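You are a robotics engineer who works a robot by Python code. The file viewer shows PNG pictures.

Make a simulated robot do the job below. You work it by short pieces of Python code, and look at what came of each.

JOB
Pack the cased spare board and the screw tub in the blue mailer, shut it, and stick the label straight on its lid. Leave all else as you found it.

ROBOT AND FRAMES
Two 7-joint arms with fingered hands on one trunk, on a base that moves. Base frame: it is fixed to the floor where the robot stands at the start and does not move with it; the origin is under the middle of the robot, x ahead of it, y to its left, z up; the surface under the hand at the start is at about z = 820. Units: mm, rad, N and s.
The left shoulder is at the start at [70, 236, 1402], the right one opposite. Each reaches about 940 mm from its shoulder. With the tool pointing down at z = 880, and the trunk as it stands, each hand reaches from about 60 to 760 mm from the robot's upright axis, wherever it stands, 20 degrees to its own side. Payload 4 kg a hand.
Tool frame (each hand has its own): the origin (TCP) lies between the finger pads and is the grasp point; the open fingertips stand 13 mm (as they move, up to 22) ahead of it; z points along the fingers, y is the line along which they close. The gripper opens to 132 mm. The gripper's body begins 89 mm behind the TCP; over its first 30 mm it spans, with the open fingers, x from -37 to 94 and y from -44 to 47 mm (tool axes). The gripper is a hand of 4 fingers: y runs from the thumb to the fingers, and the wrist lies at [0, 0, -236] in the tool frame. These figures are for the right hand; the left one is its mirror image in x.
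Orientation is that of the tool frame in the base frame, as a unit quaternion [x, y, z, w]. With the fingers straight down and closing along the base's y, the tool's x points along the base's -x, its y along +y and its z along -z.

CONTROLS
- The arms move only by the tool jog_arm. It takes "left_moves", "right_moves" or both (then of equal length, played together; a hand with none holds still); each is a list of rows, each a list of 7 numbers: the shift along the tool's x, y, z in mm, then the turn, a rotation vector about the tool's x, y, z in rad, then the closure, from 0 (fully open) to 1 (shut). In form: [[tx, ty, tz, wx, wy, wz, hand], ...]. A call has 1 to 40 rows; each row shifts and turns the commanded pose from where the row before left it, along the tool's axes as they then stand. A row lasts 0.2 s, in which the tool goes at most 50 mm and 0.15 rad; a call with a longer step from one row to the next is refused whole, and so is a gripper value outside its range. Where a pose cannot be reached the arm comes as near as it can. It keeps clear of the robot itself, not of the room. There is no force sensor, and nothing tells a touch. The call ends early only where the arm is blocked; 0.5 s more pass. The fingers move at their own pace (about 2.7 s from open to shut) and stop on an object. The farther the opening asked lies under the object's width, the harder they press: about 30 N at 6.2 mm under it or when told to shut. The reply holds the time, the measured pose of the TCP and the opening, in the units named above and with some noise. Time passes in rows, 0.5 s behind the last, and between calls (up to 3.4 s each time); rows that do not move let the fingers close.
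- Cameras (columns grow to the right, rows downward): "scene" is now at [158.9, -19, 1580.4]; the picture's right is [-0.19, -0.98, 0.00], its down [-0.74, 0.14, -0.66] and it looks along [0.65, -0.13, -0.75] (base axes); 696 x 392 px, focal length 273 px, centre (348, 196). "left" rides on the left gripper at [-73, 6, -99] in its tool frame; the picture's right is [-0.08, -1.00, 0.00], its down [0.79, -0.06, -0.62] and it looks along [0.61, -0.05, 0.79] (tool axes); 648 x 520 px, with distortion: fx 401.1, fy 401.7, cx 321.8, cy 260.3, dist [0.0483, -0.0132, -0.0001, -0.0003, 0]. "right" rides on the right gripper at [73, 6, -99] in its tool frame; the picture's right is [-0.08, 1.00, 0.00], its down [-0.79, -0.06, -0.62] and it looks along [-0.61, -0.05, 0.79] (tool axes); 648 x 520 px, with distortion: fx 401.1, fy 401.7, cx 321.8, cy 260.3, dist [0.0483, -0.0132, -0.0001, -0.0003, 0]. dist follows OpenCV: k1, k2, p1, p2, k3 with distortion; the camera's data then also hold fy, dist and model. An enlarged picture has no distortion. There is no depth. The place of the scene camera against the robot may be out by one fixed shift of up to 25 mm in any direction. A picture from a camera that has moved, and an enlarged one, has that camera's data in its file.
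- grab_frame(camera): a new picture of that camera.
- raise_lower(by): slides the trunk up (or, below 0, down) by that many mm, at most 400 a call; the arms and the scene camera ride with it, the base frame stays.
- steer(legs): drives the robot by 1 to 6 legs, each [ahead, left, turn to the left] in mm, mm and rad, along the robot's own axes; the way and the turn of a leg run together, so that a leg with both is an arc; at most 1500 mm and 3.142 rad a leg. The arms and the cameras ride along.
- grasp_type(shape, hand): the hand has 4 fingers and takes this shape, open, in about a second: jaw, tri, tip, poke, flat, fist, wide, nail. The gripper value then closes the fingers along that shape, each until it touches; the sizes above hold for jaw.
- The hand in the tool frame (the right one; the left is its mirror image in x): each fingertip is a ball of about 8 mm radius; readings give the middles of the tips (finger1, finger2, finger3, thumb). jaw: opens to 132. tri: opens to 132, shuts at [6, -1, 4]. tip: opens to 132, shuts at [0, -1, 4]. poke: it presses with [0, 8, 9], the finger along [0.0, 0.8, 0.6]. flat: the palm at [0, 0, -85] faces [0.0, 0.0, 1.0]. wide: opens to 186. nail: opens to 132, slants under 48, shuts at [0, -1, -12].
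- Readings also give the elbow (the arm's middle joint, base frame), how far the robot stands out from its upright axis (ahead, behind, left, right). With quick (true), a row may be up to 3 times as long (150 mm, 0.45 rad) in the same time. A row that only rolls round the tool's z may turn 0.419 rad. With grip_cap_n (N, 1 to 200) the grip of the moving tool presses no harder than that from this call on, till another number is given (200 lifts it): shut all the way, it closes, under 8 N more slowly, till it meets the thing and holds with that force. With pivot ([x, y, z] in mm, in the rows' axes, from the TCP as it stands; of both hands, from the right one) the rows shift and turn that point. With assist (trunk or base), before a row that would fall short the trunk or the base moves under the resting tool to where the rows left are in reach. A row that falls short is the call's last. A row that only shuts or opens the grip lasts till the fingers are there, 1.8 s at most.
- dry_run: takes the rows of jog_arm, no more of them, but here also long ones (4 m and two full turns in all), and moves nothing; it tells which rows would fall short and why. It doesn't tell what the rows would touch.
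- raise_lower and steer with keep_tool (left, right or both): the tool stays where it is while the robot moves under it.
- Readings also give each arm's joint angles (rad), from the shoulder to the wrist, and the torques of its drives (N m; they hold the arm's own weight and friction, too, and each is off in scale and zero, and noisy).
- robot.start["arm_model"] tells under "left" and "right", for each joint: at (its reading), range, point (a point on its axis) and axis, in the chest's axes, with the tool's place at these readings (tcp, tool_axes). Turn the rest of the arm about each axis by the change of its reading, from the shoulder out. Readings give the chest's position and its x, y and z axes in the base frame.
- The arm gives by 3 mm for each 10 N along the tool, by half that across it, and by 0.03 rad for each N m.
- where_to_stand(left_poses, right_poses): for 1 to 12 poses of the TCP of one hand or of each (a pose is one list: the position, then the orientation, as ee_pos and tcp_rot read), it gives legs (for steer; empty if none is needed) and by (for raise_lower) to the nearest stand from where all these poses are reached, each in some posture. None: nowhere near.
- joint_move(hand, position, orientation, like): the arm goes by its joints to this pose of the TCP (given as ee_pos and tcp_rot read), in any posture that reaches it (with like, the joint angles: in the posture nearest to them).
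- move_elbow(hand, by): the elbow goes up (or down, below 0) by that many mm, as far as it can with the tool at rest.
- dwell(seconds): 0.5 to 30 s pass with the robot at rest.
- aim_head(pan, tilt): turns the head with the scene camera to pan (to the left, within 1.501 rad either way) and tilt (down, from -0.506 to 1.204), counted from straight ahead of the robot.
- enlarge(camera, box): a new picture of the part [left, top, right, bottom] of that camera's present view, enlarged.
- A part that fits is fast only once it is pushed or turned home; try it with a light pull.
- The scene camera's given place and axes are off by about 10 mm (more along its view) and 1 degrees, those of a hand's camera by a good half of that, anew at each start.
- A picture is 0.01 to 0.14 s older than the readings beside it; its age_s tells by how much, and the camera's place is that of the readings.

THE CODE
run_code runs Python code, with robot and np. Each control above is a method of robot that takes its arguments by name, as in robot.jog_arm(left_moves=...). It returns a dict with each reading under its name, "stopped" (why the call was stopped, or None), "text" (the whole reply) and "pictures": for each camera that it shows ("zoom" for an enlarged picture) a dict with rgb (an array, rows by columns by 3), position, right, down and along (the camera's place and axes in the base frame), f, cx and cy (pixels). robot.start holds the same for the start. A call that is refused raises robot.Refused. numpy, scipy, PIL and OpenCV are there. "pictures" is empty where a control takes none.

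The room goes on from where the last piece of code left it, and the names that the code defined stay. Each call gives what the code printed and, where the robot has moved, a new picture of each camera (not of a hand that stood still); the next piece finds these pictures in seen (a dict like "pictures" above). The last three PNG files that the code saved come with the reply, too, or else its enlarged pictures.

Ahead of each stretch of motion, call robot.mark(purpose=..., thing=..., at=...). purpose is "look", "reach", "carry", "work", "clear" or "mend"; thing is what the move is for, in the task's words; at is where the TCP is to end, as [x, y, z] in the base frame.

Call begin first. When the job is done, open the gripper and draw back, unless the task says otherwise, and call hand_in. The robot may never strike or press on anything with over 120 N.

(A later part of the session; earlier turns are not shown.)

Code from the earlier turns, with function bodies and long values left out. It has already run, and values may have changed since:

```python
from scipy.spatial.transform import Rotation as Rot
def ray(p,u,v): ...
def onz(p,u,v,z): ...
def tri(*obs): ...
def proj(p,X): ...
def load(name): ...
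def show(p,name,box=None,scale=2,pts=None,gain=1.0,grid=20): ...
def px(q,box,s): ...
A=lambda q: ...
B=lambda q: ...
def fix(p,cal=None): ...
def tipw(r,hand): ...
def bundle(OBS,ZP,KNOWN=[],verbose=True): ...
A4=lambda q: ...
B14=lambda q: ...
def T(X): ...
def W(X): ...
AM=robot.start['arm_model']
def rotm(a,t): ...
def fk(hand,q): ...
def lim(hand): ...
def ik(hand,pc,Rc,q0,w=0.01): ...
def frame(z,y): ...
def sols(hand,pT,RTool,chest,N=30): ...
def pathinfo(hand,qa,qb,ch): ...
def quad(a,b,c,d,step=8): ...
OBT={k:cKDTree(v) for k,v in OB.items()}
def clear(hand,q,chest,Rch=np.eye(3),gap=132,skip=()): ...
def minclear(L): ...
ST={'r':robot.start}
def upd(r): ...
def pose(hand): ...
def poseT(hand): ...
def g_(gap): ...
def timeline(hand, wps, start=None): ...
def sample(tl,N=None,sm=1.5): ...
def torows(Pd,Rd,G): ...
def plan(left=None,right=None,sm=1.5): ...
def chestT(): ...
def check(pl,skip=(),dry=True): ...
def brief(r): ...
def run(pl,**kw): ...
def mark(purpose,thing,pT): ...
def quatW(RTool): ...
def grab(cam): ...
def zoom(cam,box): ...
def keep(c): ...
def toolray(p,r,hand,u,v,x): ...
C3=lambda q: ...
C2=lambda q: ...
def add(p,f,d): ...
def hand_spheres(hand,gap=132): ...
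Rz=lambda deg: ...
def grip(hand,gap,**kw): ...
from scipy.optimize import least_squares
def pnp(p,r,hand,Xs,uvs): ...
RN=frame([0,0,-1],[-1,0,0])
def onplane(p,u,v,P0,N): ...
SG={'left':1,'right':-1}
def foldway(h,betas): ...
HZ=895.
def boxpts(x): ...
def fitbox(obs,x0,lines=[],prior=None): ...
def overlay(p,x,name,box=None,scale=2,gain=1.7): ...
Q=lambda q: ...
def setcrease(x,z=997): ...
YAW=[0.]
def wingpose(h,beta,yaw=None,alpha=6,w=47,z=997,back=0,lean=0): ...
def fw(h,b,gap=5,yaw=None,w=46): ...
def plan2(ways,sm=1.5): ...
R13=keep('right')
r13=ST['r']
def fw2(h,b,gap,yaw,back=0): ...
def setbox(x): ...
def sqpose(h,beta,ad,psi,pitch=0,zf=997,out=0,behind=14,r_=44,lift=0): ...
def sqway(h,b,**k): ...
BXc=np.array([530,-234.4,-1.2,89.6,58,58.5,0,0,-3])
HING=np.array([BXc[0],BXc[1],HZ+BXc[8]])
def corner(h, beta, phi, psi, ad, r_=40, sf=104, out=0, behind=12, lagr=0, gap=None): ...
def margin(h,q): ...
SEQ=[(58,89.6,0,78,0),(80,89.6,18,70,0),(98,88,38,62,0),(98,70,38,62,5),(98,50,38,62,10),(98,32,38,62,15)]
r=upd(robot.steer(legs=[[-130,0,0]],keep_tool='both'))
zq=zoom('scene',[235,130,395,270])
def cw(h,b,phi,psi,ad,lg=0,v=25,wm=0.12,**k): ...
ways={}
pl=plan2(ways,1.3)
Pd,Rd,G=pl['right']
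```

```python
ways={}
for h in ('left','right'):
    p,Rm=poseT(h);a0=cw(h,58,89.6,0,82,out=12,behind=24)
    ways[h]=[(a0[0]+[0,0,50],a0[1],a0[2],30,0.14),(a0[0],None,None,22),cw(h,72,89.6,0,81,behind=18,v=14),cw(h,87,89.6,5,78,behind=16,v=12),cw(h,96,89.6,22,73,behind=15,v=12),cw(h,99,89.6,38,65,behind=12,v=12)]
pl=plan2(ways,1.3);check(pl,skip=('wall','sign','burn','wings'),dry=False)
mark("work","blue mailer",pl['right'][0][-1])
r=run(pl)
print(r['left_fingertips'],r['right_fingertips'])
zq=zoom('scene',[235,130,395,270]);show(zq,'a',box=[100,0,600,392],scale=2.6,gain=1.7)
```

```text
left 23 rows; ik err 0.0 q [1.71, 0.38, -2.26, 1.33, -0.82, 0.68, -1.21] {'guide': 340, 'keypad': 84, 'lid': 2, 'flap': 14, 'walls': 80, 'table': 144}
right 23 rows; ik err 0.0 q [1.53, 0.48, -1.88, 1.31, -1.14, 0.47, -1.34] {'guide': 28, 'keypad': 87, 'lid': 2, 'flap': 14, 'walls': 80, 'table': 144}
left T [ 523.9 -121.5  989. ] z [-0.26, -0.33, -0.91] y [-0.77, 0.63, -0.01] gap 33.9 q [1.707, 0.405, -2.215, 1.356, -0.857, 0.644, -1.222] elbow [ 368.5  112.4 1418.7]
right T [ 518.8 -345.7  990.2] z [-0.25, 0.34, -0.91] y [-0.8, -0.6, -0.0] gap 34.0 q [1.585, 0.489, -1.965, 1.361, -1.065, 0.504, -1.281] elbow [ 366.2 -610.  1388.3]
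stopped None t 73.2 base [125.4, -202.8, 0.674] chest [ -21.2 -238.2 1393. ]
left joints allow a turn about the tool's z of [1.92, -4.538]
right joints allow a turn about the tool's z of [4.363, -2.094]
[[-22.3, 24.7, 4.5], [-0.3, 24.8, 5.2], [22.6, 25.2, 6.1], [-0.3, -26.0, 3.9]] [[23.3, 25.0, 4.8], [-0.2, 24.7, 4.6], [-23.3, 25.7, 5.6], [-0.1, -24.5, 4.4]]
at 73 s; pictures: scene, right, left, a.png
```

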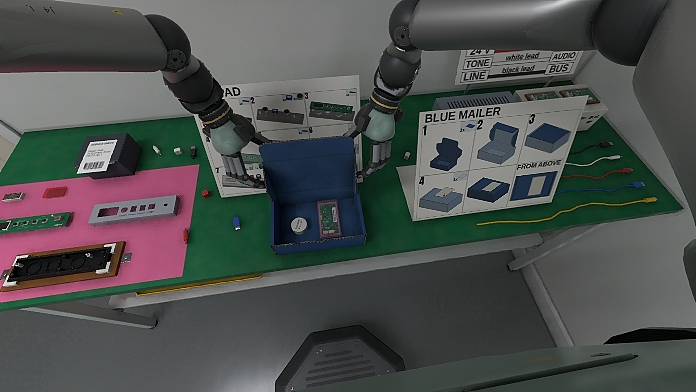

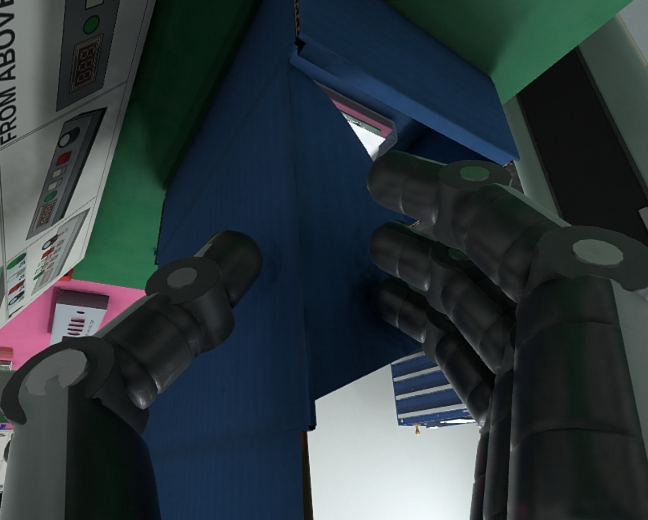

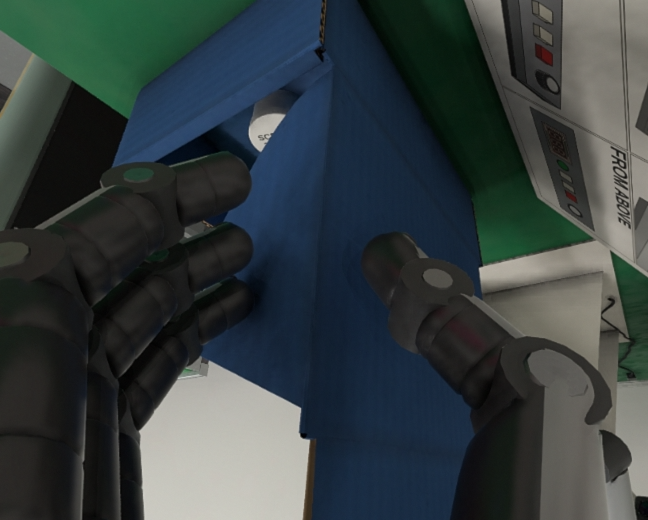

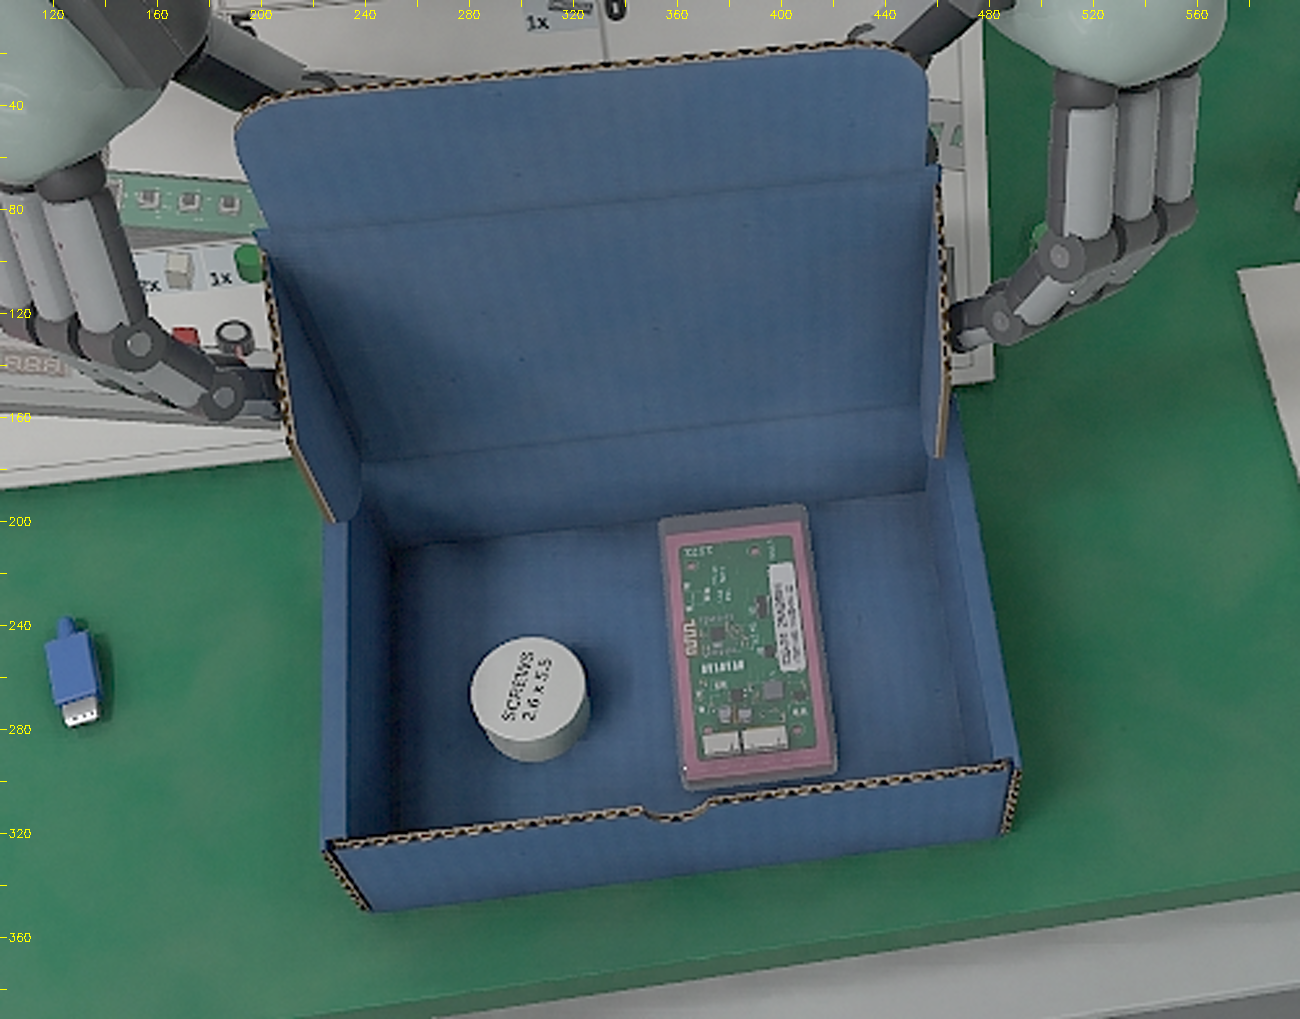

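```python
R16=keep('right');L16=keep('left');r16=ST['r']
obs=[(zq,k,Q(v)) for k,v in dict(FLt=(331,845),FRt=(1010,764),nL=(641,810),nR=(707,803),FLb=(368,911),FRb=(1004,834),wL2=(334,521),wR2=(939,457),wL=(290,441),wR=(947,372),lidL=(253,232),lidR=(939,166),inBL=(393,549),inBR=(925,490)).items()]
obs+=[(R16,k,v) for k,v in dict(rootR=(313,400),fR0=(305,432)).items()]
obs+=[(L16,k,v) for k,v in dict(rootL=(303,407),fL0=(313,439),wL=(203,357)).items()]
ln=[(zq,('fL2','fR2'),Q((350,88))),(zq,('fL2','fR2'),Q((820,47))),(R16,('rootR','wR'),(420,351)),(R16,('hR','lidR'),(296,200)),(L16,('hL','lidL'),(322,200))]
BX6=fitbox(obs,[530,-232,-1,87,90,90,0,0,-2],ln)
D=boxpts(BX6);print(D['wL'],D['wR'],D['rootL'],D['rootR']);print(T(tipw(r16,'left')),T(tipw(r16,'right')))
```

```text
box [ 525.7 -233.9   -1.1   88.3   96.3   94.1   -1.4   -0.9   -0.3] res [1.0, -0.0, -1.0, 1.0, -0.0, -0.0, 1.0, -0.0, 0.0, 1.0, -0.0, 1.0, 2.0, 1.0, 0.0, 2.0, 4.0, 1.0, 0.0, 2.0, 1.0, 1.0, 0.0, 2.0, -1.0, -0.0, -1.0, 1.0, -3.0, 5.0, -1.0, 5.0, 4.0, -0.0, -0.0, 1.0, -1.0, -8.0, -0.0, 0.0, 3.0, 2.0, -0.0]
[ 464.4 -134.  1006.4] [ 460.3 -333.4 1006.4] [ 521.6 -128.8 1031.5] [ 517.4 -338.7 1031.5]
[[ 516.6  -91.7  975.4]
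 [ 503.6 -107.3  983.9]
 [ 489.8 -123.4  992.7]
 [ 543.2 -139.1  985.6]] [[ 510.4 -376.   976. ]
 [ 497.9 -358.9  986. ]
 [ 484.2 -342.4  994.9]
 [ 537.2 -329.4  986.3]]
at 73 s; pictures: none, as the robot has not moved
```

```python
BXc=np.array([526,-233.9,-1.1,88,97,97,0,0,-2]);setbox(BXc);setcrease(BXc);HING=np.array([BXc[0],BXc[1],HZ+BXc[8]])
def lw(h,phi,b=100): return cw(h,b,phi,38,65,lg=12*(88-phi)/58,r_=38,sf=100,behind=12,v=14,wm=0.085)
ways={h:[lw(h,p_) for p_ in (84,76,68,60,52)] for h in ('left','right')}
for h in ways: print(poseT(h)[0],lw(h,88)[0],132*(1-lw(h,88)[2]))
pl=plan2(ways,1.3);check(pl,skip=('wall','sign','burn','wings','lid','flap'),dry=False)
mark("work","blue mailer",pl['right'][0][-1])
r=run(pl)
print(r['left_fingertips'],r['right_fingertips'])
zq=zoom('scene',[235,145,395,285]);show(zq,'a',box=[100,0,600,392],scale=2.6,gain=1.7)
```

```text
[ 523.9 -121.5  989. ] [ 518.  -121.4  987.1] 30.74614737303037
[ 518.8 -345.7  990.2] [ 513.7 -346.   987.1] 30.74614737303037
left 8 rows; ik err 0.0 q [1.68, 0.71, -2.24, 1.99, -0.56, -0.23, -1.23] {'guide': 345, 'keypad': 83, 'walls': 46, 'table': 111}
right 8 rows; ik err 0.0 q [1.5, 0.78, -1.99, 2.01, -0.73, -0.33, -1.23] {'guide': 40, 'keypad': 87, 'walls': 46, 'table': 112}
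left T [ 466.4 -122.1  960.9] z [0.23, -0.33, -0.91] y [-0.67, 0.63, -0.4] gap 34.0 q [1.651, 0.733, -2.19, 2.007, -0.606, -0.253, -1.237] elbow [ 312.7  215.8 1396.3]
right T [ 462.6 -345.3  962. ] z [0.24, 0.33, -0.91] y [-0.7, -0.6, -0.4] gap 33.8 q [1.494, 0.792, -1.977, 2.028, -0.744, -0.342, -1.222] elbow [ 309.5 -698.7 1361. ]
stopped None t 75.3 base [125.4, -202.8, 0.674] chest [ -23.4 -238.9 1393.3]
left joints allow a turn about the tool's z of [1.92, -4.363]
right joints allow a turn about the tool's z of [4.363, -1.92]
[[-22.9, 24.5, 5.2], [0.3, 23.9, 5.2], [23.2, 26.1, 5.4], [-0.1, -26.0, 3.0]] [[22.8, 23.7, 4.6], [-0.2, 23.3, 5.0], [-23.8, 26.0, 4.8], [-0.2, -27.0, 4.4]]
at 75 s; pictures: scene, right, left, a.png
```

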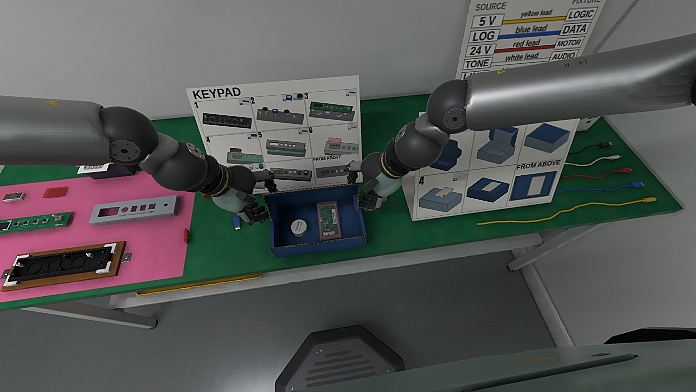

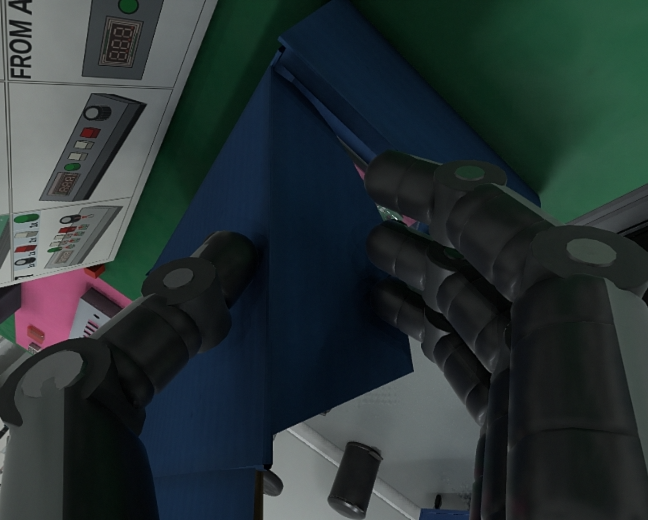

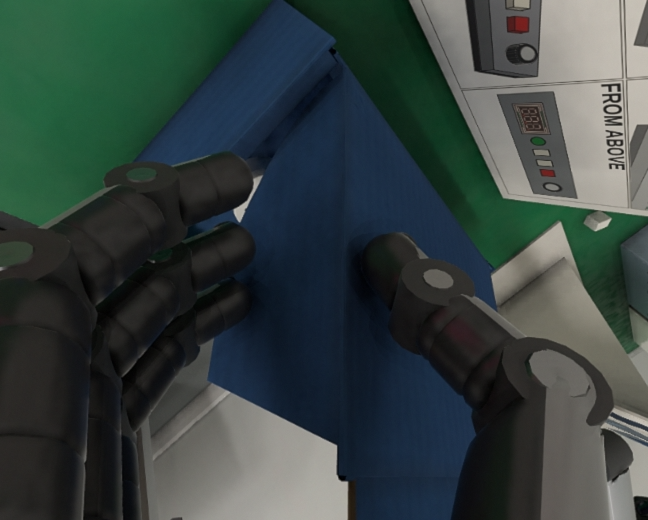

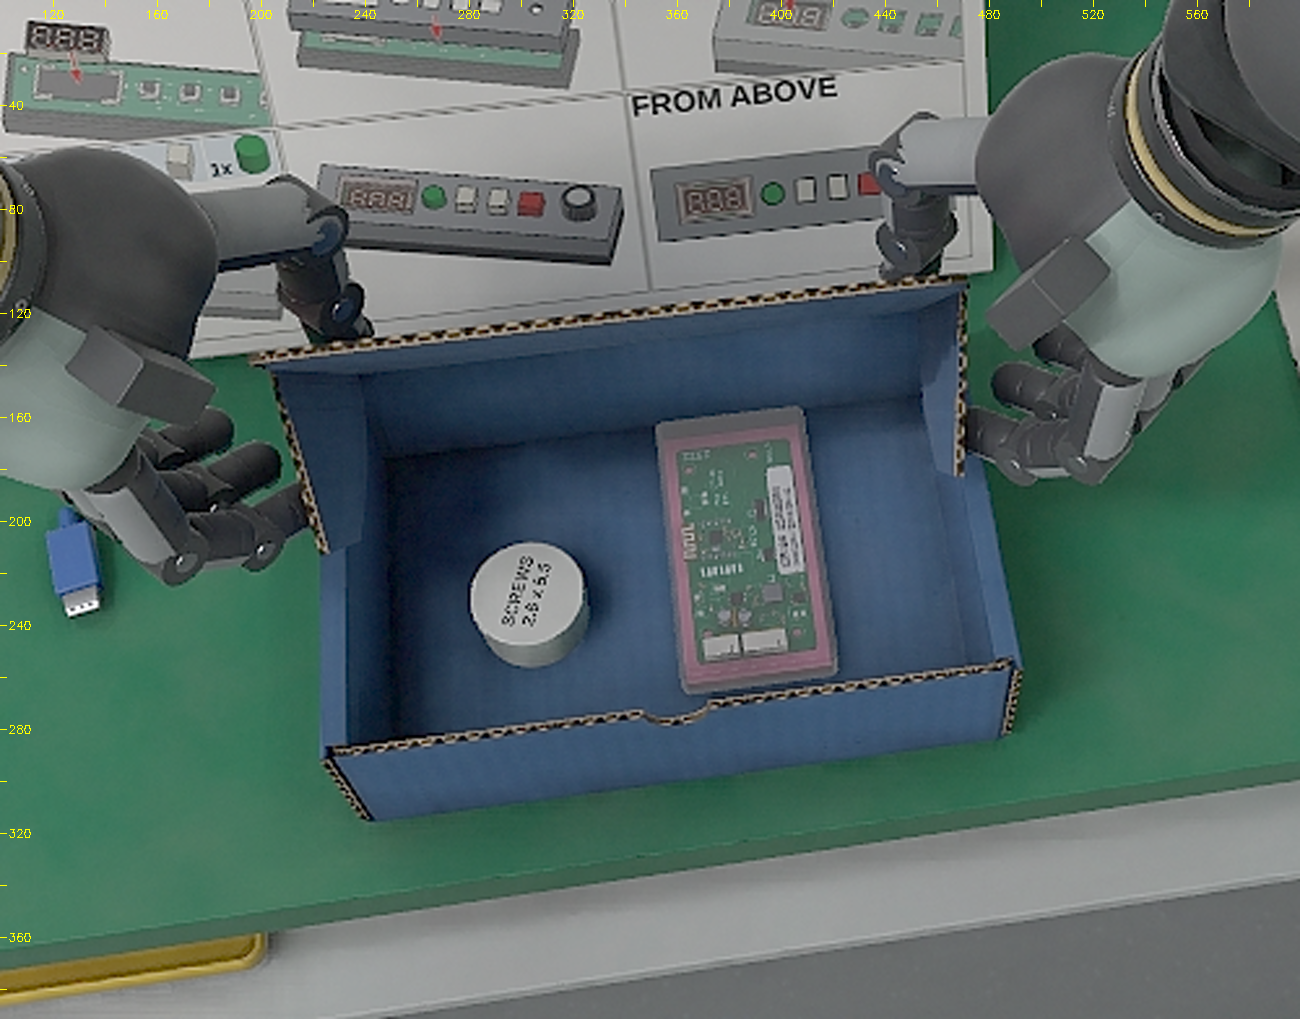

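```python
R17=keep('right');L17=keep('left');r17=ST['r']
obs=[(zq,k,Q(v)) for k,v in dict(FLt=(329,753),FRt=(1011,663),nL=(641,714),nR=(707,706),FLb=(370,820),FRb=(1006,735),wL2=(362,537),wL=(324,552),wR=(959,474),inBL=(387,459),inBR=(920,398)).items()]
obs+=[(R17,k,v) for k,v in dict(rootR=(273,434),fR0=(261,469),wR=(413,371)).items()]
obs+=[(L17,k,v) for k,v in dict(rootL=(337,444),fL0=(351,481),wL=(209,381)).items()]
ln=[(zq,('fL2','fR2'),Q((350,348))),(zq,('fL2','fR2'),Q((820,296))),(R17,('hR','lidR'),(270,200)),(L17,('hL','lidL'),(344,200))]
BX7=fitbox(obs,[526,-234,-1,55,97,97,0,0,-2],ln)
z1=zoom('right',[250,10,450,240]);show(z1,'b',scale=1.6,gain=2.6)
z2=zoom('left',[170,10,370,240]);show(z2,'c',scale=1.6,gain=2.6)
```

```text
box [ 519.7 -232.4   -0.4   58.2   94.5   94.2   -2.6    0.6   -2.3] res [2.0, 0.0, -0.0, 1.0, 1.0, 0.0, 2.0, -0.0, -0.0, 2.0, 0.0, 2.0, -1.0, 1.0, 1.0, 2.0, 2.0, 2.0, 1.0, 1.0, 1.0, 0.0, -4.0, 3.0, 1.0, 5.0, -2.0, -5.0, 2.0, -1.0, -3.0, -0.0, 1.0, -9.0, -0.0, 0.0, -1.0, 0.0]
at 75 s; pictures: b.png, c.png
```

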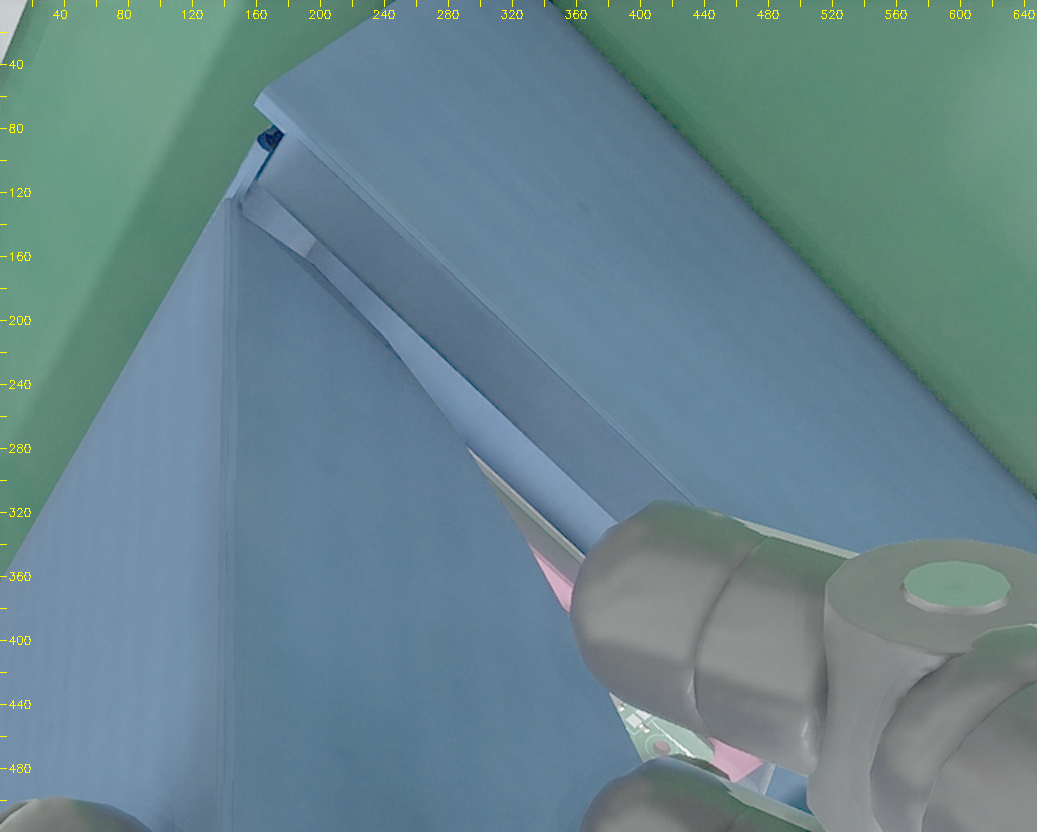

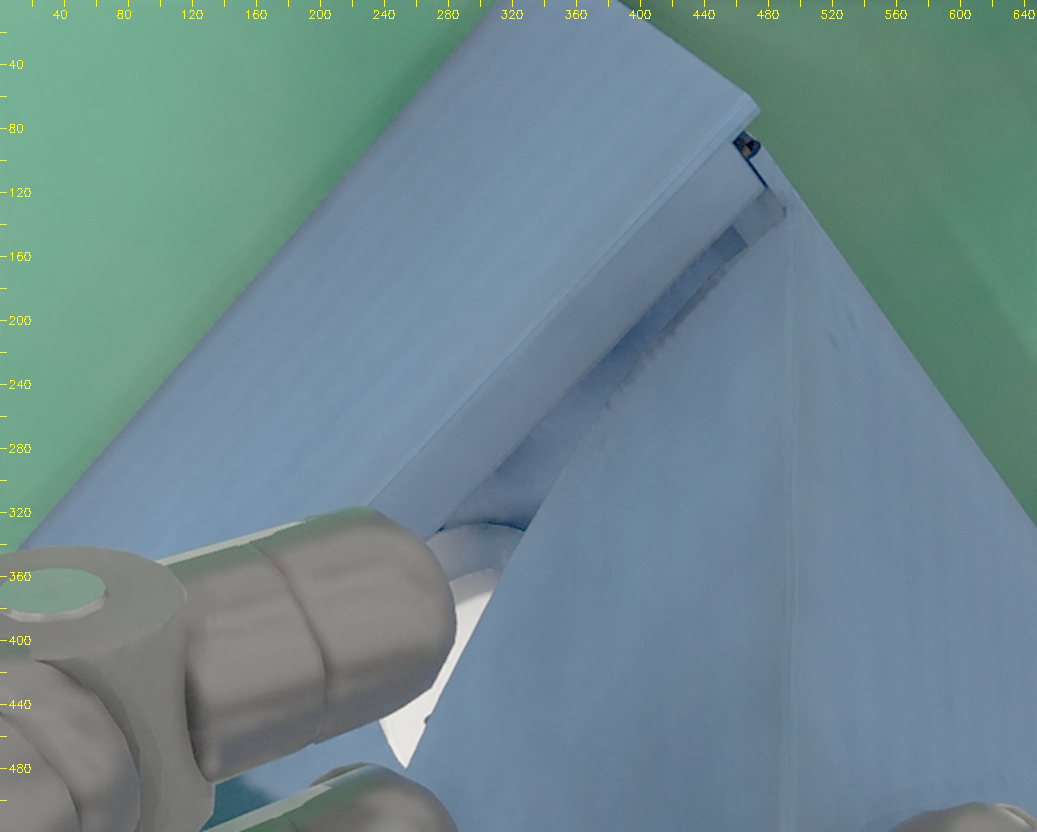

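```python
HING=np.array([520,-232.6,893.]);YAW[0]=-0.5
def lidcoord(X,phi):
    v=Rz(-YAW[0])@(X-HING);ph=np.radians(phi);return np.array([v@[-np.cos(ph),0,np.sin(ph)],v@[-np.sin(ph),0,-np.cos(ph)],v[1]])
for h in ('left','right'): print(h,[lidcoord(x,58) for x in T(tipw(ST['r'],h))])
ax=Rz(YAW[0])@np.array([0,1.,0])
ways={}
for h in ('left','right'):
    p,Rm=poseT(h);s=SG[h];fb=T(tipw(ST['r'],h))[2];ways[h]=[]
    for d_ in (7,14,21,28):
        Ra=rotm(ax,-np.radians(d_));Rb=rotm(ax,np.radians(d_*3/28))
        fb2=HING+Ra@(fb-HING)-s*ax*1.0
        ways[h].append((fb2+Rb@Ra@(p-fb),Rb@Ra@Rm,None,12,0.075))
pl=plan2(ways,1.3);check(pl,skip=('wall','sign','burn','wings','lid','flap'),dry=False)
mark("work","blue mailer",pl['right'][0][-1])
r=run(pl)
print(r['left_fingertips'],r['right_fingertips'])
zq=zoom('scene',[235,145,395,285]);show(zq,'a',box=[100,0,600,392],scale=2.6,gain=1.7)
```

```text
left [array([ 72.3,  18.2, 139.9]), array([ 82.5,  30.6, 123.1]), array([ 92.3,  45.1, 108.2]), array([83.2, -9.2, 92.9])]
right [array([  75.1,   19.2, -142.6]), array([  84.6,   31.3, -125.5]), array([  95. ,   46.1, -110. ]), array([ 83.8,  -8.9, -95.3])]
left 8 rows; ik err 0.0 q [1.39, 0.81, -2.37, 2.13, 0.16, -0.8, -1.91] {'guide': 347, 'keypad': 139, 'walls': 2, 'table': 70}
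right 8 rows; ik err 0.0 q [1.24, 0.86, -2.2, 2.15, 0.15, -0.87, -1.98] {'guide': 69, 'keypad': 139, 'walls': 2, 'table': 70}
left T [ 443.4 -121.7  925.9] z [0.59, -0.33, -0.74] y [-0.44, 0.63, -0.64] gap 32.8 q [1.22, 0.895, -2.161, 2.135, 0.093, -0.805, -2.021] elbow [ 254.8  254.1 1300.4]
right T [ 440.5 -343.6  924. ] z [0.61, 0.32, -0.72] y [-0.46, -0.6, -0.65] gap 32.1 q [1.194, 0.876, -2.173, 2.147, 0.171, -0.866, -2.026] elbow [ 265.1 -720.8 1290.9]
stopped None t 77.4 base [125.4, -202.8, 0.674] chest [ -24.1 -238.9 1396.3]
left joints allow a turn about the tool's z of [1.222, -6.283]
right joints allow a turn about the tool's z of [6.283, -1.222]
[[-22.5, 25.0, 5.1], [0.3, 23.9, 5.2], [22.9, 23.7, 4.9], [-0.1, -26.0, 3.0]] [[22.8, 23.7, 4.6], [-0.2, 23.3, 5.0], [-22.8, 24.3, 5.4], [-0.3, -26.2, 4.4]]
at 77 s; pictures: scene, right, left, a.png
```

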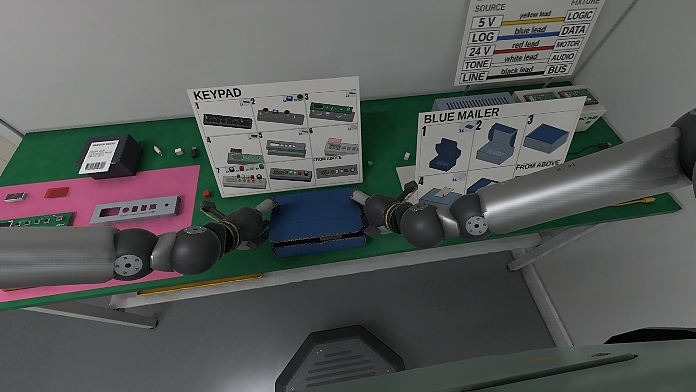

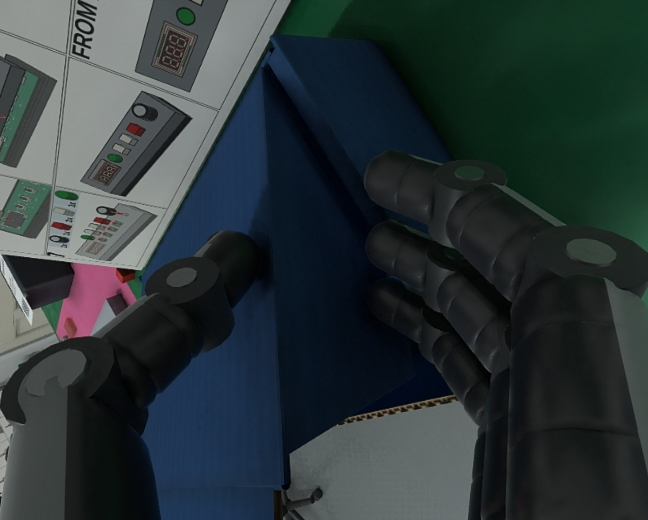

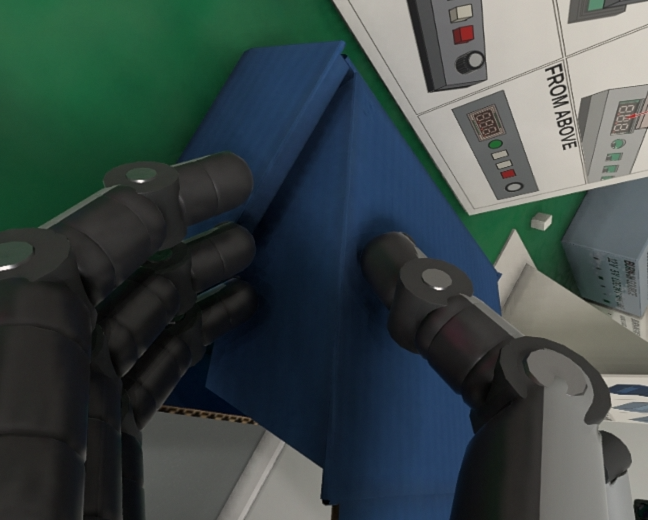

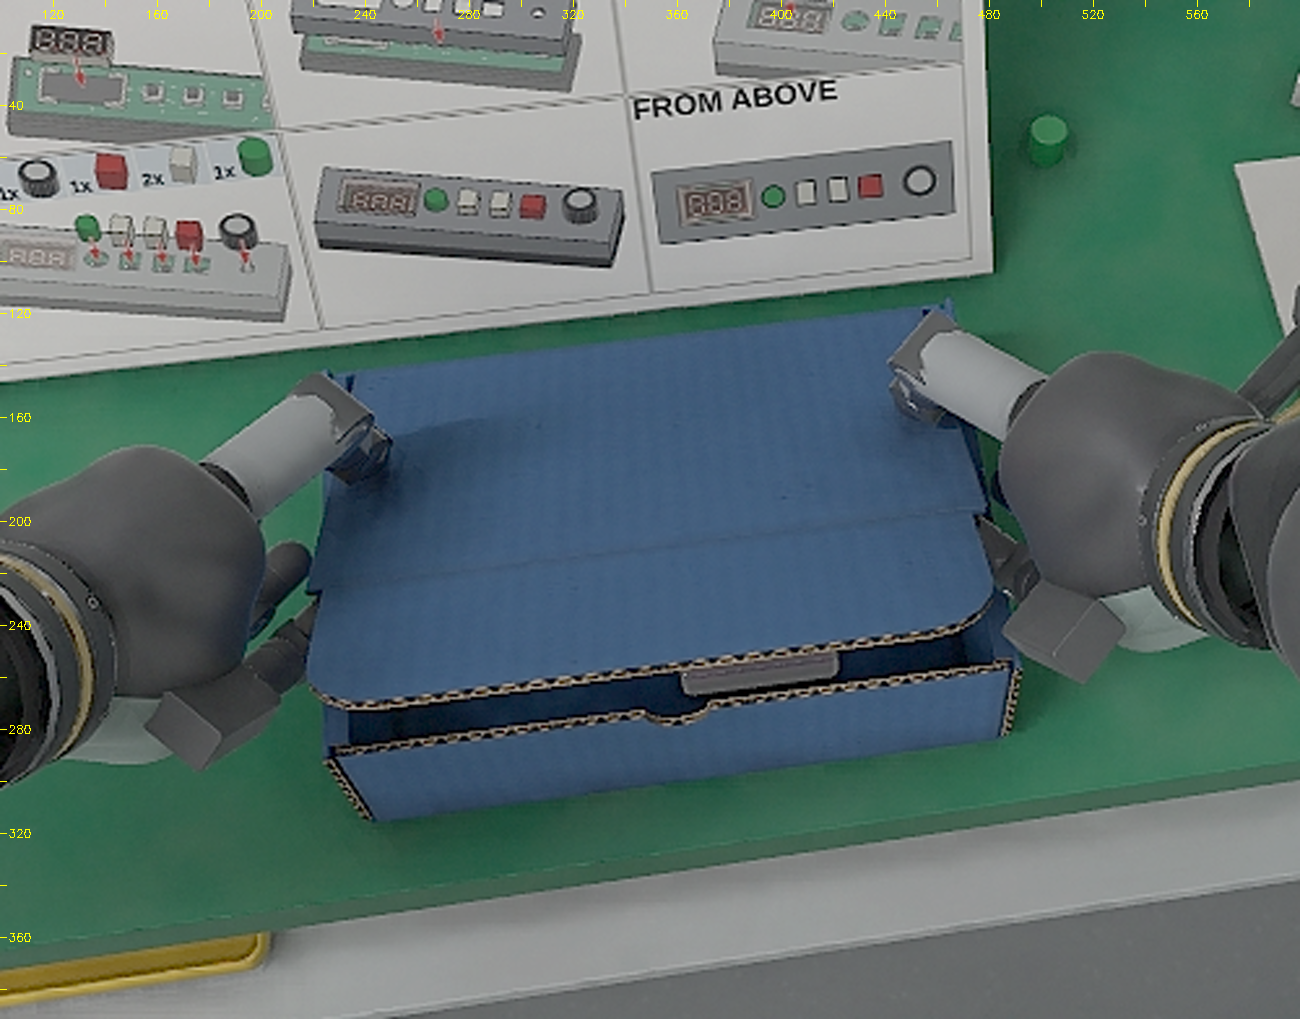

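```python
R18=keep('right');L18=keep('left');r18=ST['r']
obs=[(zq,k,Q(v)) for k,v in dict(FLt=(331,752),FRt=(1010,663),nL=(643,714),nR=(709,706),FLb=(372,820),FRb=(1006,735),lidL=(309,591),lidR=(988,511)).items()]
obs+=[(R18,k,v) for k,v in dict(rootR=(290,453),fR0=(277,490),wR=(414,377),BRt=(272,37)).items()]
obs+=[(L18,k,v) for k,v in dict(rootL=(323,469),fL0=(336,506),wL=(206,386),BLt=(344,42)).items()]
ln=[(zq,('fL2','fR2'),Q((400,704))),(zq,('fL2','fR2'),Q((900,637))),(R18,('FLt','FRt'),(400,409)),(L18,('FLt','FRt'),(210,415))]
BX8=fitbox(obs,[520,-233,-1,30,94,94,0,0,-2],ln)
D=boxpts(BX8);print({k:D[k] for k in ('fL2','fR2','fL0','fR0','nL','nR','hL','hR')})
print(T(tipw(r18,'left')),T(tipw(r18,'right')))
```

```text
box [ 519.5 -233.3   -0.2   29.6   94.5   95.5   -2.5   -0.     0.1] res [3.0, 0.0, 1.0, 0.0, 2.0, -0.0, 2.0, -1.0, 1.0, 1.0, 1.0, 1.0, 2.0, 2.0, 1.0, 0.0, -8.0, 2.0, 0.0, 2.0, -1.0, -11.0, -1.0, 2.0, 2.0, -1.0, -5.0, -0.0, 0.0, -10.0, -3.0, 0.0, 0.0, -0.0, -0.0, -0.0]
{'fL2': array([ 342.9, -151.6,  998.5]), 'fR2': array([ 342.2, -313.6,  998.5]), 'fL0': array([ 393.8, -131.8,  966.7]), 'fR0': array([ 393. , -333.8,  966.7]), 'nL': array([ 372. , -221.2,  892.1]), 'nR': array([ 371.9, -244.2,  892.1]), 'hL': array([ 519.9, -128.3,  895.1]), 'hR': array([ 519. , -338.3,  895.1])}
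[[ 450.6  -91.8  911.3]
 [ 435.7 -108.5  906.8]
 [ 420.4 -124.4  902. ]
 [ 456.7 -139.   940.3]] [[ 447.2 -373.   910.1]
 [ 432.8 -355.8  905.1]
 [ 417.9 -339.8  899.2]
 [ 455.  -326.2  937.9]]
at 77 s; pictures: none, as the robot has not moved
```

```python
BXc=np.array([519.5,-233.3,-0.3,29.6,93,93,-2,0,-1]);setbox(BXc);HING=np.array([519.5,-233.3,894.]);YAW[0]=-0.3
def flapframe(phi,beta):
    ph,b=np.radians(phi),np.radians(beta);s_=np.array([-np.cos(ph),0,np.sin(ph)]);m_=np.array([-np.sin(ph),0,-np.cos(ph)])
    return 145*s_,s_*np.cos(b)+m_*np.sin(b),s_*np.sin(b)-m_*np.cos(b)
def Rp(theta): return Rz(YAW[0])@rotm([0,1,0],-np.radians(theta))@RN
def pinchpose(phi,beta,theta,ac=46):
    C,f_,o_=flapframe(phi,beta);Rm=Rp(theta)
    return HING+Rz(YAW[0])@(C+ac*f_)+Rm[:,1]*1-4.5*Rm[:,2],Rm
def thumbpose(phi,beta,theta,a,gap,push=0):
    C,f_,o_=flapframe(phi,beta);Rm=Rp(theta)
    return HING+Rz(YAW[0])@(C+a*f_+(10.5-push)*o_)+Rm[:,1]*(gap/2+10)-4*Rm[:,2],Rm
def backpose(phi,s=98,up=0,back=0,zt=-11):
    ph=np.radians(phi);F=s*np.array([-np.cos(ph),0,np.sin(ph)])+(10.5+up)*np.array([np.sin(ph),0,np.cos(ph)]);Th=np.array([11+back,0,zt])
    y=F-Th;Dc=np.linalg.norm(y);y/=Dc;z=np.array([-y[2],0,y[0]]);Rm=Rz(YAW[0])@frame(z,y)
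    return HING+Rz(YAW[0])@((F+Th)/2)+Rm[:,1]-4.5*Rm[:,2],Rm,Dc-18
c,Rc=chestT();q=np.array(ST['r']['right_joint angles'])
for nm,(p,Rm),gap,phi,be in [('pinch',pinchpose(29.6,-2,85),5,29.6,-2),('A',pinchpose(30,65,100),6,30,65),('B',thumbpose(30,85,80,38,24),24,30,85),('C',thumbpose(30,106,60,33,24),24,30,106),('D',thumbpose(19,104,60,33,24),24,19,104)]:
    q,e=ik('right',Rc.T@(p-c),Rc.T@Rm,q);x=BXc.copy();x[3]=phi;x[6]=be;setbox(x)
    print(nm,p,round(e,1),np.round(q,2).tolist(),fk('right',q)[2][3:5]+c,clear('right',q,c,Rc,gap,('wall','sign','burn','keypad')))
q=np.array(ST['r']['left_joint angles']);q[:]=[1.6,0.3,-2.2,1.0,-0.8,0.8,-0.6]
for phi in (30,15,0):
    p,Rm,gap=backpose(phi);q,e=ik('left',Rc.T@(p-c),Rc.T@Rm,q);x=BXc.copy();x[3]=phi;x[6]=100;setbox(x)
    print('back',phi,p,np.round(Rm[:,2],2),round(gap),round(e,1),np.round(q,2).tolist(),clear('left',q,c,Rc,gap,('wall','sign','burn','guide')))
setbox(BXc)
```

```text
pinch [ 349.7 -232.4  989.1] 15.6 [-0.11, 0.21, -1.45, 1.71, 1.44, 0.07, -2.97] [[   8.7 -517.7 1051.9]
 [  36.9 -242.7  997. ]] {'guide': 268, 'lid': 31, 'wings': 86, 'flap': -4, 'walls': 63, 'table': 95}
A [ 352.  -232.4  938.3] 0.0 [-0.16, 0.04, -1.28, 1.25, 1.44, 0.4, -2.76] [[  -6.3 -460.  1051.4]
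 [  44.5 -219.8  912.8]] {'guide': 251, 'lid': 35, 'wings': 79, 'flap': 0, 'walls': 25, 'table': 41}
B [ 355.8 -232.4  920.4] 0.0 [-0.1, 0.16, -1.42, 1.56, 1.42, -0.08, -2.97] [[  12.4 -500.3 1049.9]
 [  45.9 -232.3  969.2]] {'guide': 250, 'lid': 32, 'wings': 77, 'flap': 0, 'walls': 7, 'table': 39}
C [ 361.3 -232.5  920. ] 17.1 [0.09, 0.3, -1.56, 1.84, 1.44, -0.56, -2.97] [[  71.4 -547.5 1056.8]
 [  77.2 -268.3 1018.7]] {'guide': 244, 'lid': 24, 'wings': 76, 'flap': 0, 'walls': 3, 'table': 55}
D [ 354.6 -232.4  892.2] 9.6 [0.04, 0.25, -1.53, 1.74, 1.44, -0.54, -2.97] [[  58.2 -530.7 1052.7]
 [  70.8 -254.2  999.7]] {'guide': 245, 'lid': 21, 'wings': 80, 'flap': 1, 'walls': 5, 'table': 30}
back 30 [ 487.1 -233.1  921.7] [-0.6  0.  -0.8] 96 20.1 [1.43, -0.27, -2.54, 0.6, -1.09, 1.12, -0.58] {'keypad': 56, 'lid': -8, 'wings': 71, 'flap': 33, 'walls': 0, 'table': 59}
back 15 [ 480.  -233.1  910.8] [-0.4  0.  -0.9] 95 0.0 [1.46, -0.25, -2.43, 0.73, -1.11, 0.88, -0.53] {'keypad': 55, 'lid': 1, 'wings': 74, 'flap': 39, 'walls': 0, 'table': 51}
back 0 [ 475.9 -233.1  898.4] [-0.2  0.  -1. ] 93 0.0 [1.54, -0.06, -2.26, 1.18, -0.97, 0.41, -0.28] {'keypad': 57, 'lid': 1, 'wings': 74, 'flap': 39, 'walls': 0, 'table': 51}
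at 77 s; pictures: none, as the robot has not moved
```

```python
RP=[pinchpose(29.6,-2,85),pinchpose(30,65,95),thumbpose(30,106,60,33,24),thumbpose(19,104,60,33,24)]
LP=[backpose(30)[:2],backpose(0)[:2]]
c0,Rc=chestT()
def ikm(h,p,Rm,c,q0):
    r_=np.array(AM[h]['range']);mid=r_.mean(1);half=(r_[:,1]-r_[:,0])/2;lo,hi=lim(h)
    def res(q):
        pp,RR,_,_=fk(h,q)
        return np.concatenate([(pp-Rc.T@(p-c))/100,Rot.from_matrix(RR@(Rc.T@Rm).T).as_rotvec(),0.01*((q-mid)/half)**3,0.003*(q-q0)])
    s=least_squares(res,np.clip(q0,lo+1e-3,hi-1e-3),bounds=(lo,hi));return s.x,np.linalg.norm(s.fun[:3])*100+np.linalg.norm(s.fun[3:6])*100
for dn,du,dz in [(0,0,-150),(0,0,-250),(0,0,-350),(-60,0,-250),(0,-80,-150),(0,60,-250)]:
    c=c0+[dn,du,dz];print('--',dn,du,dz)
    for q0 in ([0.0,1.0,-1.0,2.2,-0.3,-1.0,0.0],[0.3,0.7,-1.5,2.1,0.8,-1.0,-2.3]):
        q=np.array(q0);out=[]
        for p,Rm in RP:
            q,e=ikm('right',p,Rm,c,q);out.append((round(e,1),margin('right',q)))
            if len(out)==1: q1_=q.copy()
        print(' R',out,np.round(q1_,2).tolist(),np.round(q,2).tolist(),fk('right',q1_)[2][3]+c,fk('right',q1_)[2][4]+c)
    q=np.array([1.6,0.3,-2.2,1.0,-0.8,0.8,-0.6]);out=[]
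    for p,Rm in LP:
        q,e=ikm('left',p,Rm,c,q);out.append((round(e,1),margin('left',q)))
    print(' L',out,np.round(q,2).tolist())
```

```text
-- 0 0 -150
 R [(np.float64(54.6), 0.03), (np.float64(62.2), 0.03), (np.float64(8.8), 0.03), (np.float64(7.0), 0.03)] [1.58, 0.13, -2.33, 2.48, -0.01, -1.98, -0.82] [1.18, 0.24, -2.13, 2.3, -0.01, -1.98, -1.01] [ 388.2 -497.  1230. ] [ 207.5 -329.7 1092.8]
 R [(np.float64(59.6), 0.03), (np.float64(33.6), 0.03), (np.float64(54.8), 0.03), (np.float64(49.8), 0.03)] [0.1, 0.39, -1.65, 2.14, 1.44, 0.08, -2.97] [0.29, 0.51, -1.73, 2.3, 1.44, -0.66, -2.97] [  71.2 -579.9  915.3] [  49.9 -299.3  931.6]
 L [(np.float64(11.1), 0.03), (np.float64(0.0), 0.38)] [1.84, 0.04, -2.14, 1.43, -1.09, 0.54, -0.2]
-- 0 0 -250
 R [(np.float64(85.8), 0.03), (np.float64(63.5), 0.03), (np.float64(86.8), 0.03), (np.float64(77.8), 0.03)] [0.49, 0.57, -1.91, 2.48, 1.44, -0.1, -2.97] [0.43, 0.57, -1.81, 2.48, 1.44, -0.57, -2.97] [ 176.4 -638.6  869.9] [  86.7 -373.2  901.2]
 R [(np.float64(85.8), 0.03), (np.float64(63.5), 0.03), (np.float64(86.8), 0.03), (np.float64(77.8), 0.03)] [0.49, 0.57, -1.91, 2.48, 1.44, -0.1, -2.97] [0.43, 0.57, -1.81, 2.48, 1.44, -0.57, -2.97] [ 176.4 -638.6  869.9] [  86.7 -373.2  901.2]
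 L [(np.float64(12.5), 0.03), (np.float64(0.0), 0.39)] [2.08, 0.04, -2.16, 1.5, -1.07, 0.74, -0.15]
-- 0 0 -350
 R [(np.float64(115.1), 0.03), (np.float64(89.7), 0.03), (np.float64(124.6), 0.03), (np.float64(115.7), 0.03)] [0.62, 0.5, -1.87, 2.48, 1.44, 0.01, -2.97] [0.42, 0.5, -1.8, 2.48, 1.44, -0.23, -2.97] [ 220.2 -615.5  782.6] [ 121.1 -354.2  819.4]
 R [(np.float64(115.1), 0.03), (np.float64(89.7), 0.03), (np.float64(124.6), 0.03), (np.float64(115.7), 0.03)] [0.62, 0.5, -1.87, 2.48, 1.44, 0.01, -2.97] [0.42, 0.5, -1.8, 2.48, 1.44, -0.23, -2.97] [ 220.2 -615.5  782.6] [ 121.1 -354.2  819.4]
 L [(np.float64(18.6), 0.03), (np.float64(0.0), 0.35)] [2.31, 0.0, -2.21, 1.47, -1.06, 0.99, -0.18]
-- -60 0 -250
 R [(np.float64(38.4), 0.03), (np.float64(41.0), 0.03), (np.float64(5.7), 0.03), (np.float64(3.4), 0.03)] [1.62, 0.29, -2.06, 2.48, -0.01, -1.98, -1.1] [1.09, 0.39, -1.71, 2.38, -0.01, -1.98, -1.43] [ 321.3 -549.6 1151.3] [ 183.3 -325.2 1051.1]
 R [(np.float64(71.1), 0.03), (np.float64(53.9), 0.03), (np.float64(5.7), 0.03), (np.float64(3.4), 0.03)] [0.71, 0.59, -1.85, 2.48, 1.44, -0.47, -2.97] [1.09, 0.39, -1.71, 2.38, -0.01, -1.98, -1.43] [ 173.2 -644.   909.8] [  90.6 -374.8  921.8]
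 L [(np.float64(31.5), 0.03), (np.float64(0.0), 0.28)] [2.03, -0.09, -2.29, 1.18, -1.1, 0.89, -0.34]
-- 0 -80 -150
 R [(np.float64(47.8), 0.03), (np.float64(58.5), 0.03), (np.float64(11.7), 0.03), (np.float64(9.0), 0.03)] [1.47, 0.01, -2.19, 2.34, -0.0, -1.98, -0.95] [1.07, 0.07, -2.0, 2.11, -0.0, -1.98, -1.13] [ 384.9 -532.1 1196.4] [ 202.5 -348.7 1084.4]
 R [(np.float64(62.5), 0.03), (np.float64(34.5), 0.03), (np.float64(61.1), 0.03), (np.float64(55.6), 0.03)] [-0.0, 0.05, -1.55, 1.83, 1.44, 0.19, -2.97] [0.27, 0.27, -1.7, 2.1, 1.44, -0.64, -2.97] [  41.9 -542.   898.1] [  46.8 -261.4  924.5]
 L [(np.float64(7.7), 0.03), (np.float64(0.0), 0.36)] [1.86, 0.23, -2.16, 1.57, -1.11, 0.47, -0.28]
-- 0 60 -250
 R [(np.float64(113.6), 0.03), (np.float64(107.1), 0.03), (np.float64(56.7), 0.03), (np.float64(46.9), 0.03)] [1.67, 0.28, -2.21, 2.48, -0.0, -1.98, -0.96] [1.22, 0.46, -1.95, 2.48, 0.01, -1.98, -1.23] [ 381.4 -487.4 1164.1] [ 243.7 -280.2 1031.5]
 R [(np.float64(81.0), 0.03), (np.float64(57.2), 0.03), (np.float64(87.4), 0.03), (np.float64(77.1), 0.03)] [0.35, 0.69, -1.83, 2.48, 1.44, 0.09, -2.97] [0.28, 0.69, -1.76, 2.48, 1.44, -0.31, -2.97] [ 131.6 -613.3  874.3] [  72.8 -338.1  890.1]
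 L [(np.float64(13.1), 0.03), (np.float64(0.0), 0.28)] [2.07, -0.12, -2.16, 1.35, -1.05, 0.81, -0.11]
at 77 s; pictures: none, as the robot has not moved
```

```python
for nm,uv,x in [('thDIP',(222,273),11),('thPIP',(100,356),12)]: print(nm,toolray(R13,r13,'right',*uv,x))
print('silhouette',[toolray(R13,r13,'right',*uv,0) for uv in [(255,230),(235,248),(195,265),(145,322),(75,342),(50,385)]])
def backpose(phi,s=98,up=0,back=0,zt=-11,kap=30,du=0):
    ph=np.radians(phi);nl=np.array([np.sin(ph),0,np.cos(ph)]);k=np.radians(kap)
    F=s*np.array([-np.cos(ph),0,np.sin(ph)])+(10.5+up+23*np.sin(k))*nl;Th=np.array([11+back,0,zt])
    y=F-Th;Dc=np.linalg.norm(y);y/=Dc;z=np.array([-y[2],0,y[0]])*np.cos(k)+np.array([0,-np.sin(k),0]);Rm=Rz(YAW[0])@frame(z,y)
    return HING+Rz(YAW[0])@((F+Th)/2+[0,du,0])+Rm[:,1]*0.5-4.5*Rm[:,2],Rm,Dc-17
c,Rc=chestT()
for kap in (25,35,45):
  q=np.array([1.6,0.3,-2.2,1.0,-0.8,0.8,-0.6])
  for phi in (30,15,0):
    p,Rm,gap=backpose(phi,kap=kap);q,e=ikm('left',p,Rm,c,q);x=BXc.copy();x[3]=phi;x[6]=100;setbox(x)
    print('back',kap,phi,p,np.round(Rm[:,2],2),round(gap),round(e,1),margin('left',q),np.round(q,2).tolist(),list(clear('left',q,c,Rc,gap,('wall','sign','burn','guide')).values()))
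q=np.array([1.4,0.4,-2.0,2.0,-0.9,-0.3,0.3])
for th_,pp in [(-13,[325,-233,990]),(5,[320,-233,955]),(23,[335,-233,925]),(43,[360,-233,915]),(43,[362,-233,898])]:
    q,e=ikm('right',np.array(pp),Rp(th_),c,q);print(th_,round(e,1),margin('right',q),np.round(q,2).tolist(),fk('right',q)[2][3]+c,fk('right',q)[2][4]+c)
setbox(BXc)
```

```text
thDIP [ 11.  -24.7 -16.5]
thPIP [ 12.  -46.4 -43.4]
silhouette [array([  0. , -22.4,  20.3]), array([  0. , -28.1,  10.1]), array([  0. , -40.1,   2.3]), array([  0. , -48.3, -22.1]), array([  0. , -65.4, -27.7]), array([  0. , -65. , -41.1])]
back 25 30 [ 490.  -231.2  925.1] [-0.6 -0.4 -0.7] 99 0.0 0.03 [1.37, -0.07, -2.53, 0.61, -0.47, 1.4, -0.12] [27, 1, 54, 37, 1, 51]
back 25 15 [ 481.8 -231.2  914.8] [-0.4 -0.4 -0.8] 98 0.0 0.45 [1.39, 0.12, -2.12, 0.92, -0.93, 0.84, -0.52] [53, 2, 52, 37, 1, 51]
back 25 0 [ 476.7 -231.2  902.7] [-0.2 -0.4 -0.9] 96 0.0 0.52 [1.32, 0.31, -1.86, 1.23, -0.95, 0.37, -0.56] [56, 2, 50, 36, 0, 51]
back 35 30 [ 490.7 -230.6  926.3] [-0.6 -0.6 -0.6] 99 0.0 0.21 [1.33, 0.04, -2.36, 0.64, -0.56, 1.35, -0.22] [26, 1, 38, 36, 1, 51]
back 35 15 [ 482.2 -230.5  916. ] [-0.4 -0.6 -0.7] 99 0.0 0.57 [1.32, 0.23, -2.0, 0.95, -0.88, 0.85, -0.55] [52, 2, 36, 36, 1, 51]
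back 35 0 [ 476.7 -230.5  904. ] [-0.2 -0.6 -0.8] 97 0.0 0.58 [1.23, 0.41, -1.77, 1.23, -0.88, 0.44, -0.63] [56, 2, 34, 35, 0, 51]
back 45 30 [ 491.2 -230.   927.2] [-0.5 -0.7 -0.5] 100 0.0 0.4 [1.26, 0.14, -2.17, 0.67, -0.63, 1.3, -0.29] [29, 2, 23, 35, 1, 51]
back 45 15 [ 482.4 -229.9  917.1] [-0.4 -0.7 -0.6] 100 0.0 0.64 [1.23, 0.32, -1.88, 0.96, -0.83, 0.87, -0.57] [52, 2, 21, 35, 1, 51]
back 45 0 [ 476.6 -229.9  905.1] [-0.2 -0.7 -0.7] 98 0.0 0.64 [1.13, 0.47, -1.68, 1.21, -0.82, 0.53, -0.7] [56, 2, 20, 34, 1, 51]
-13 0.0 0.4 [1.69, 0.13, -2.04, 1.88, -1.07, 0.21, 0.17] [ 387.7 -491.4 1426. ] [ 380.  -239.5 1299.6]
5 0.0 0.36 [1.64, 0.04, -2.09, 2.03, -1.11, -0.24, 0.39] [ 388.9 -462.4 1405.5] [ 310.5 -228.8 1268.6]
23 0.0 0.22 [1.55, -0.13, -2.21, 2.04, -1.25, -0.63, 0.65] [ 381.1 -404.7 1370.8] [ 252.6 -207.2 1216.1]
43 7.0 0.03 [1.48, -0.37, -2.42, 1.96, -1.44, -0.86, 1.03] [ 353.6 -330.1 1346.5] [ 199.6 -190.9 1155.7]
43 5.1 0.03 [1.42, -0.37, -2.45, 1.9, -1.44, -0.89, 1.01] [ 350.3 -330.7 1328. ] [ 201.  -188.2 1136. ]
at 77 s; pictures: none, as the robot has not moved
```

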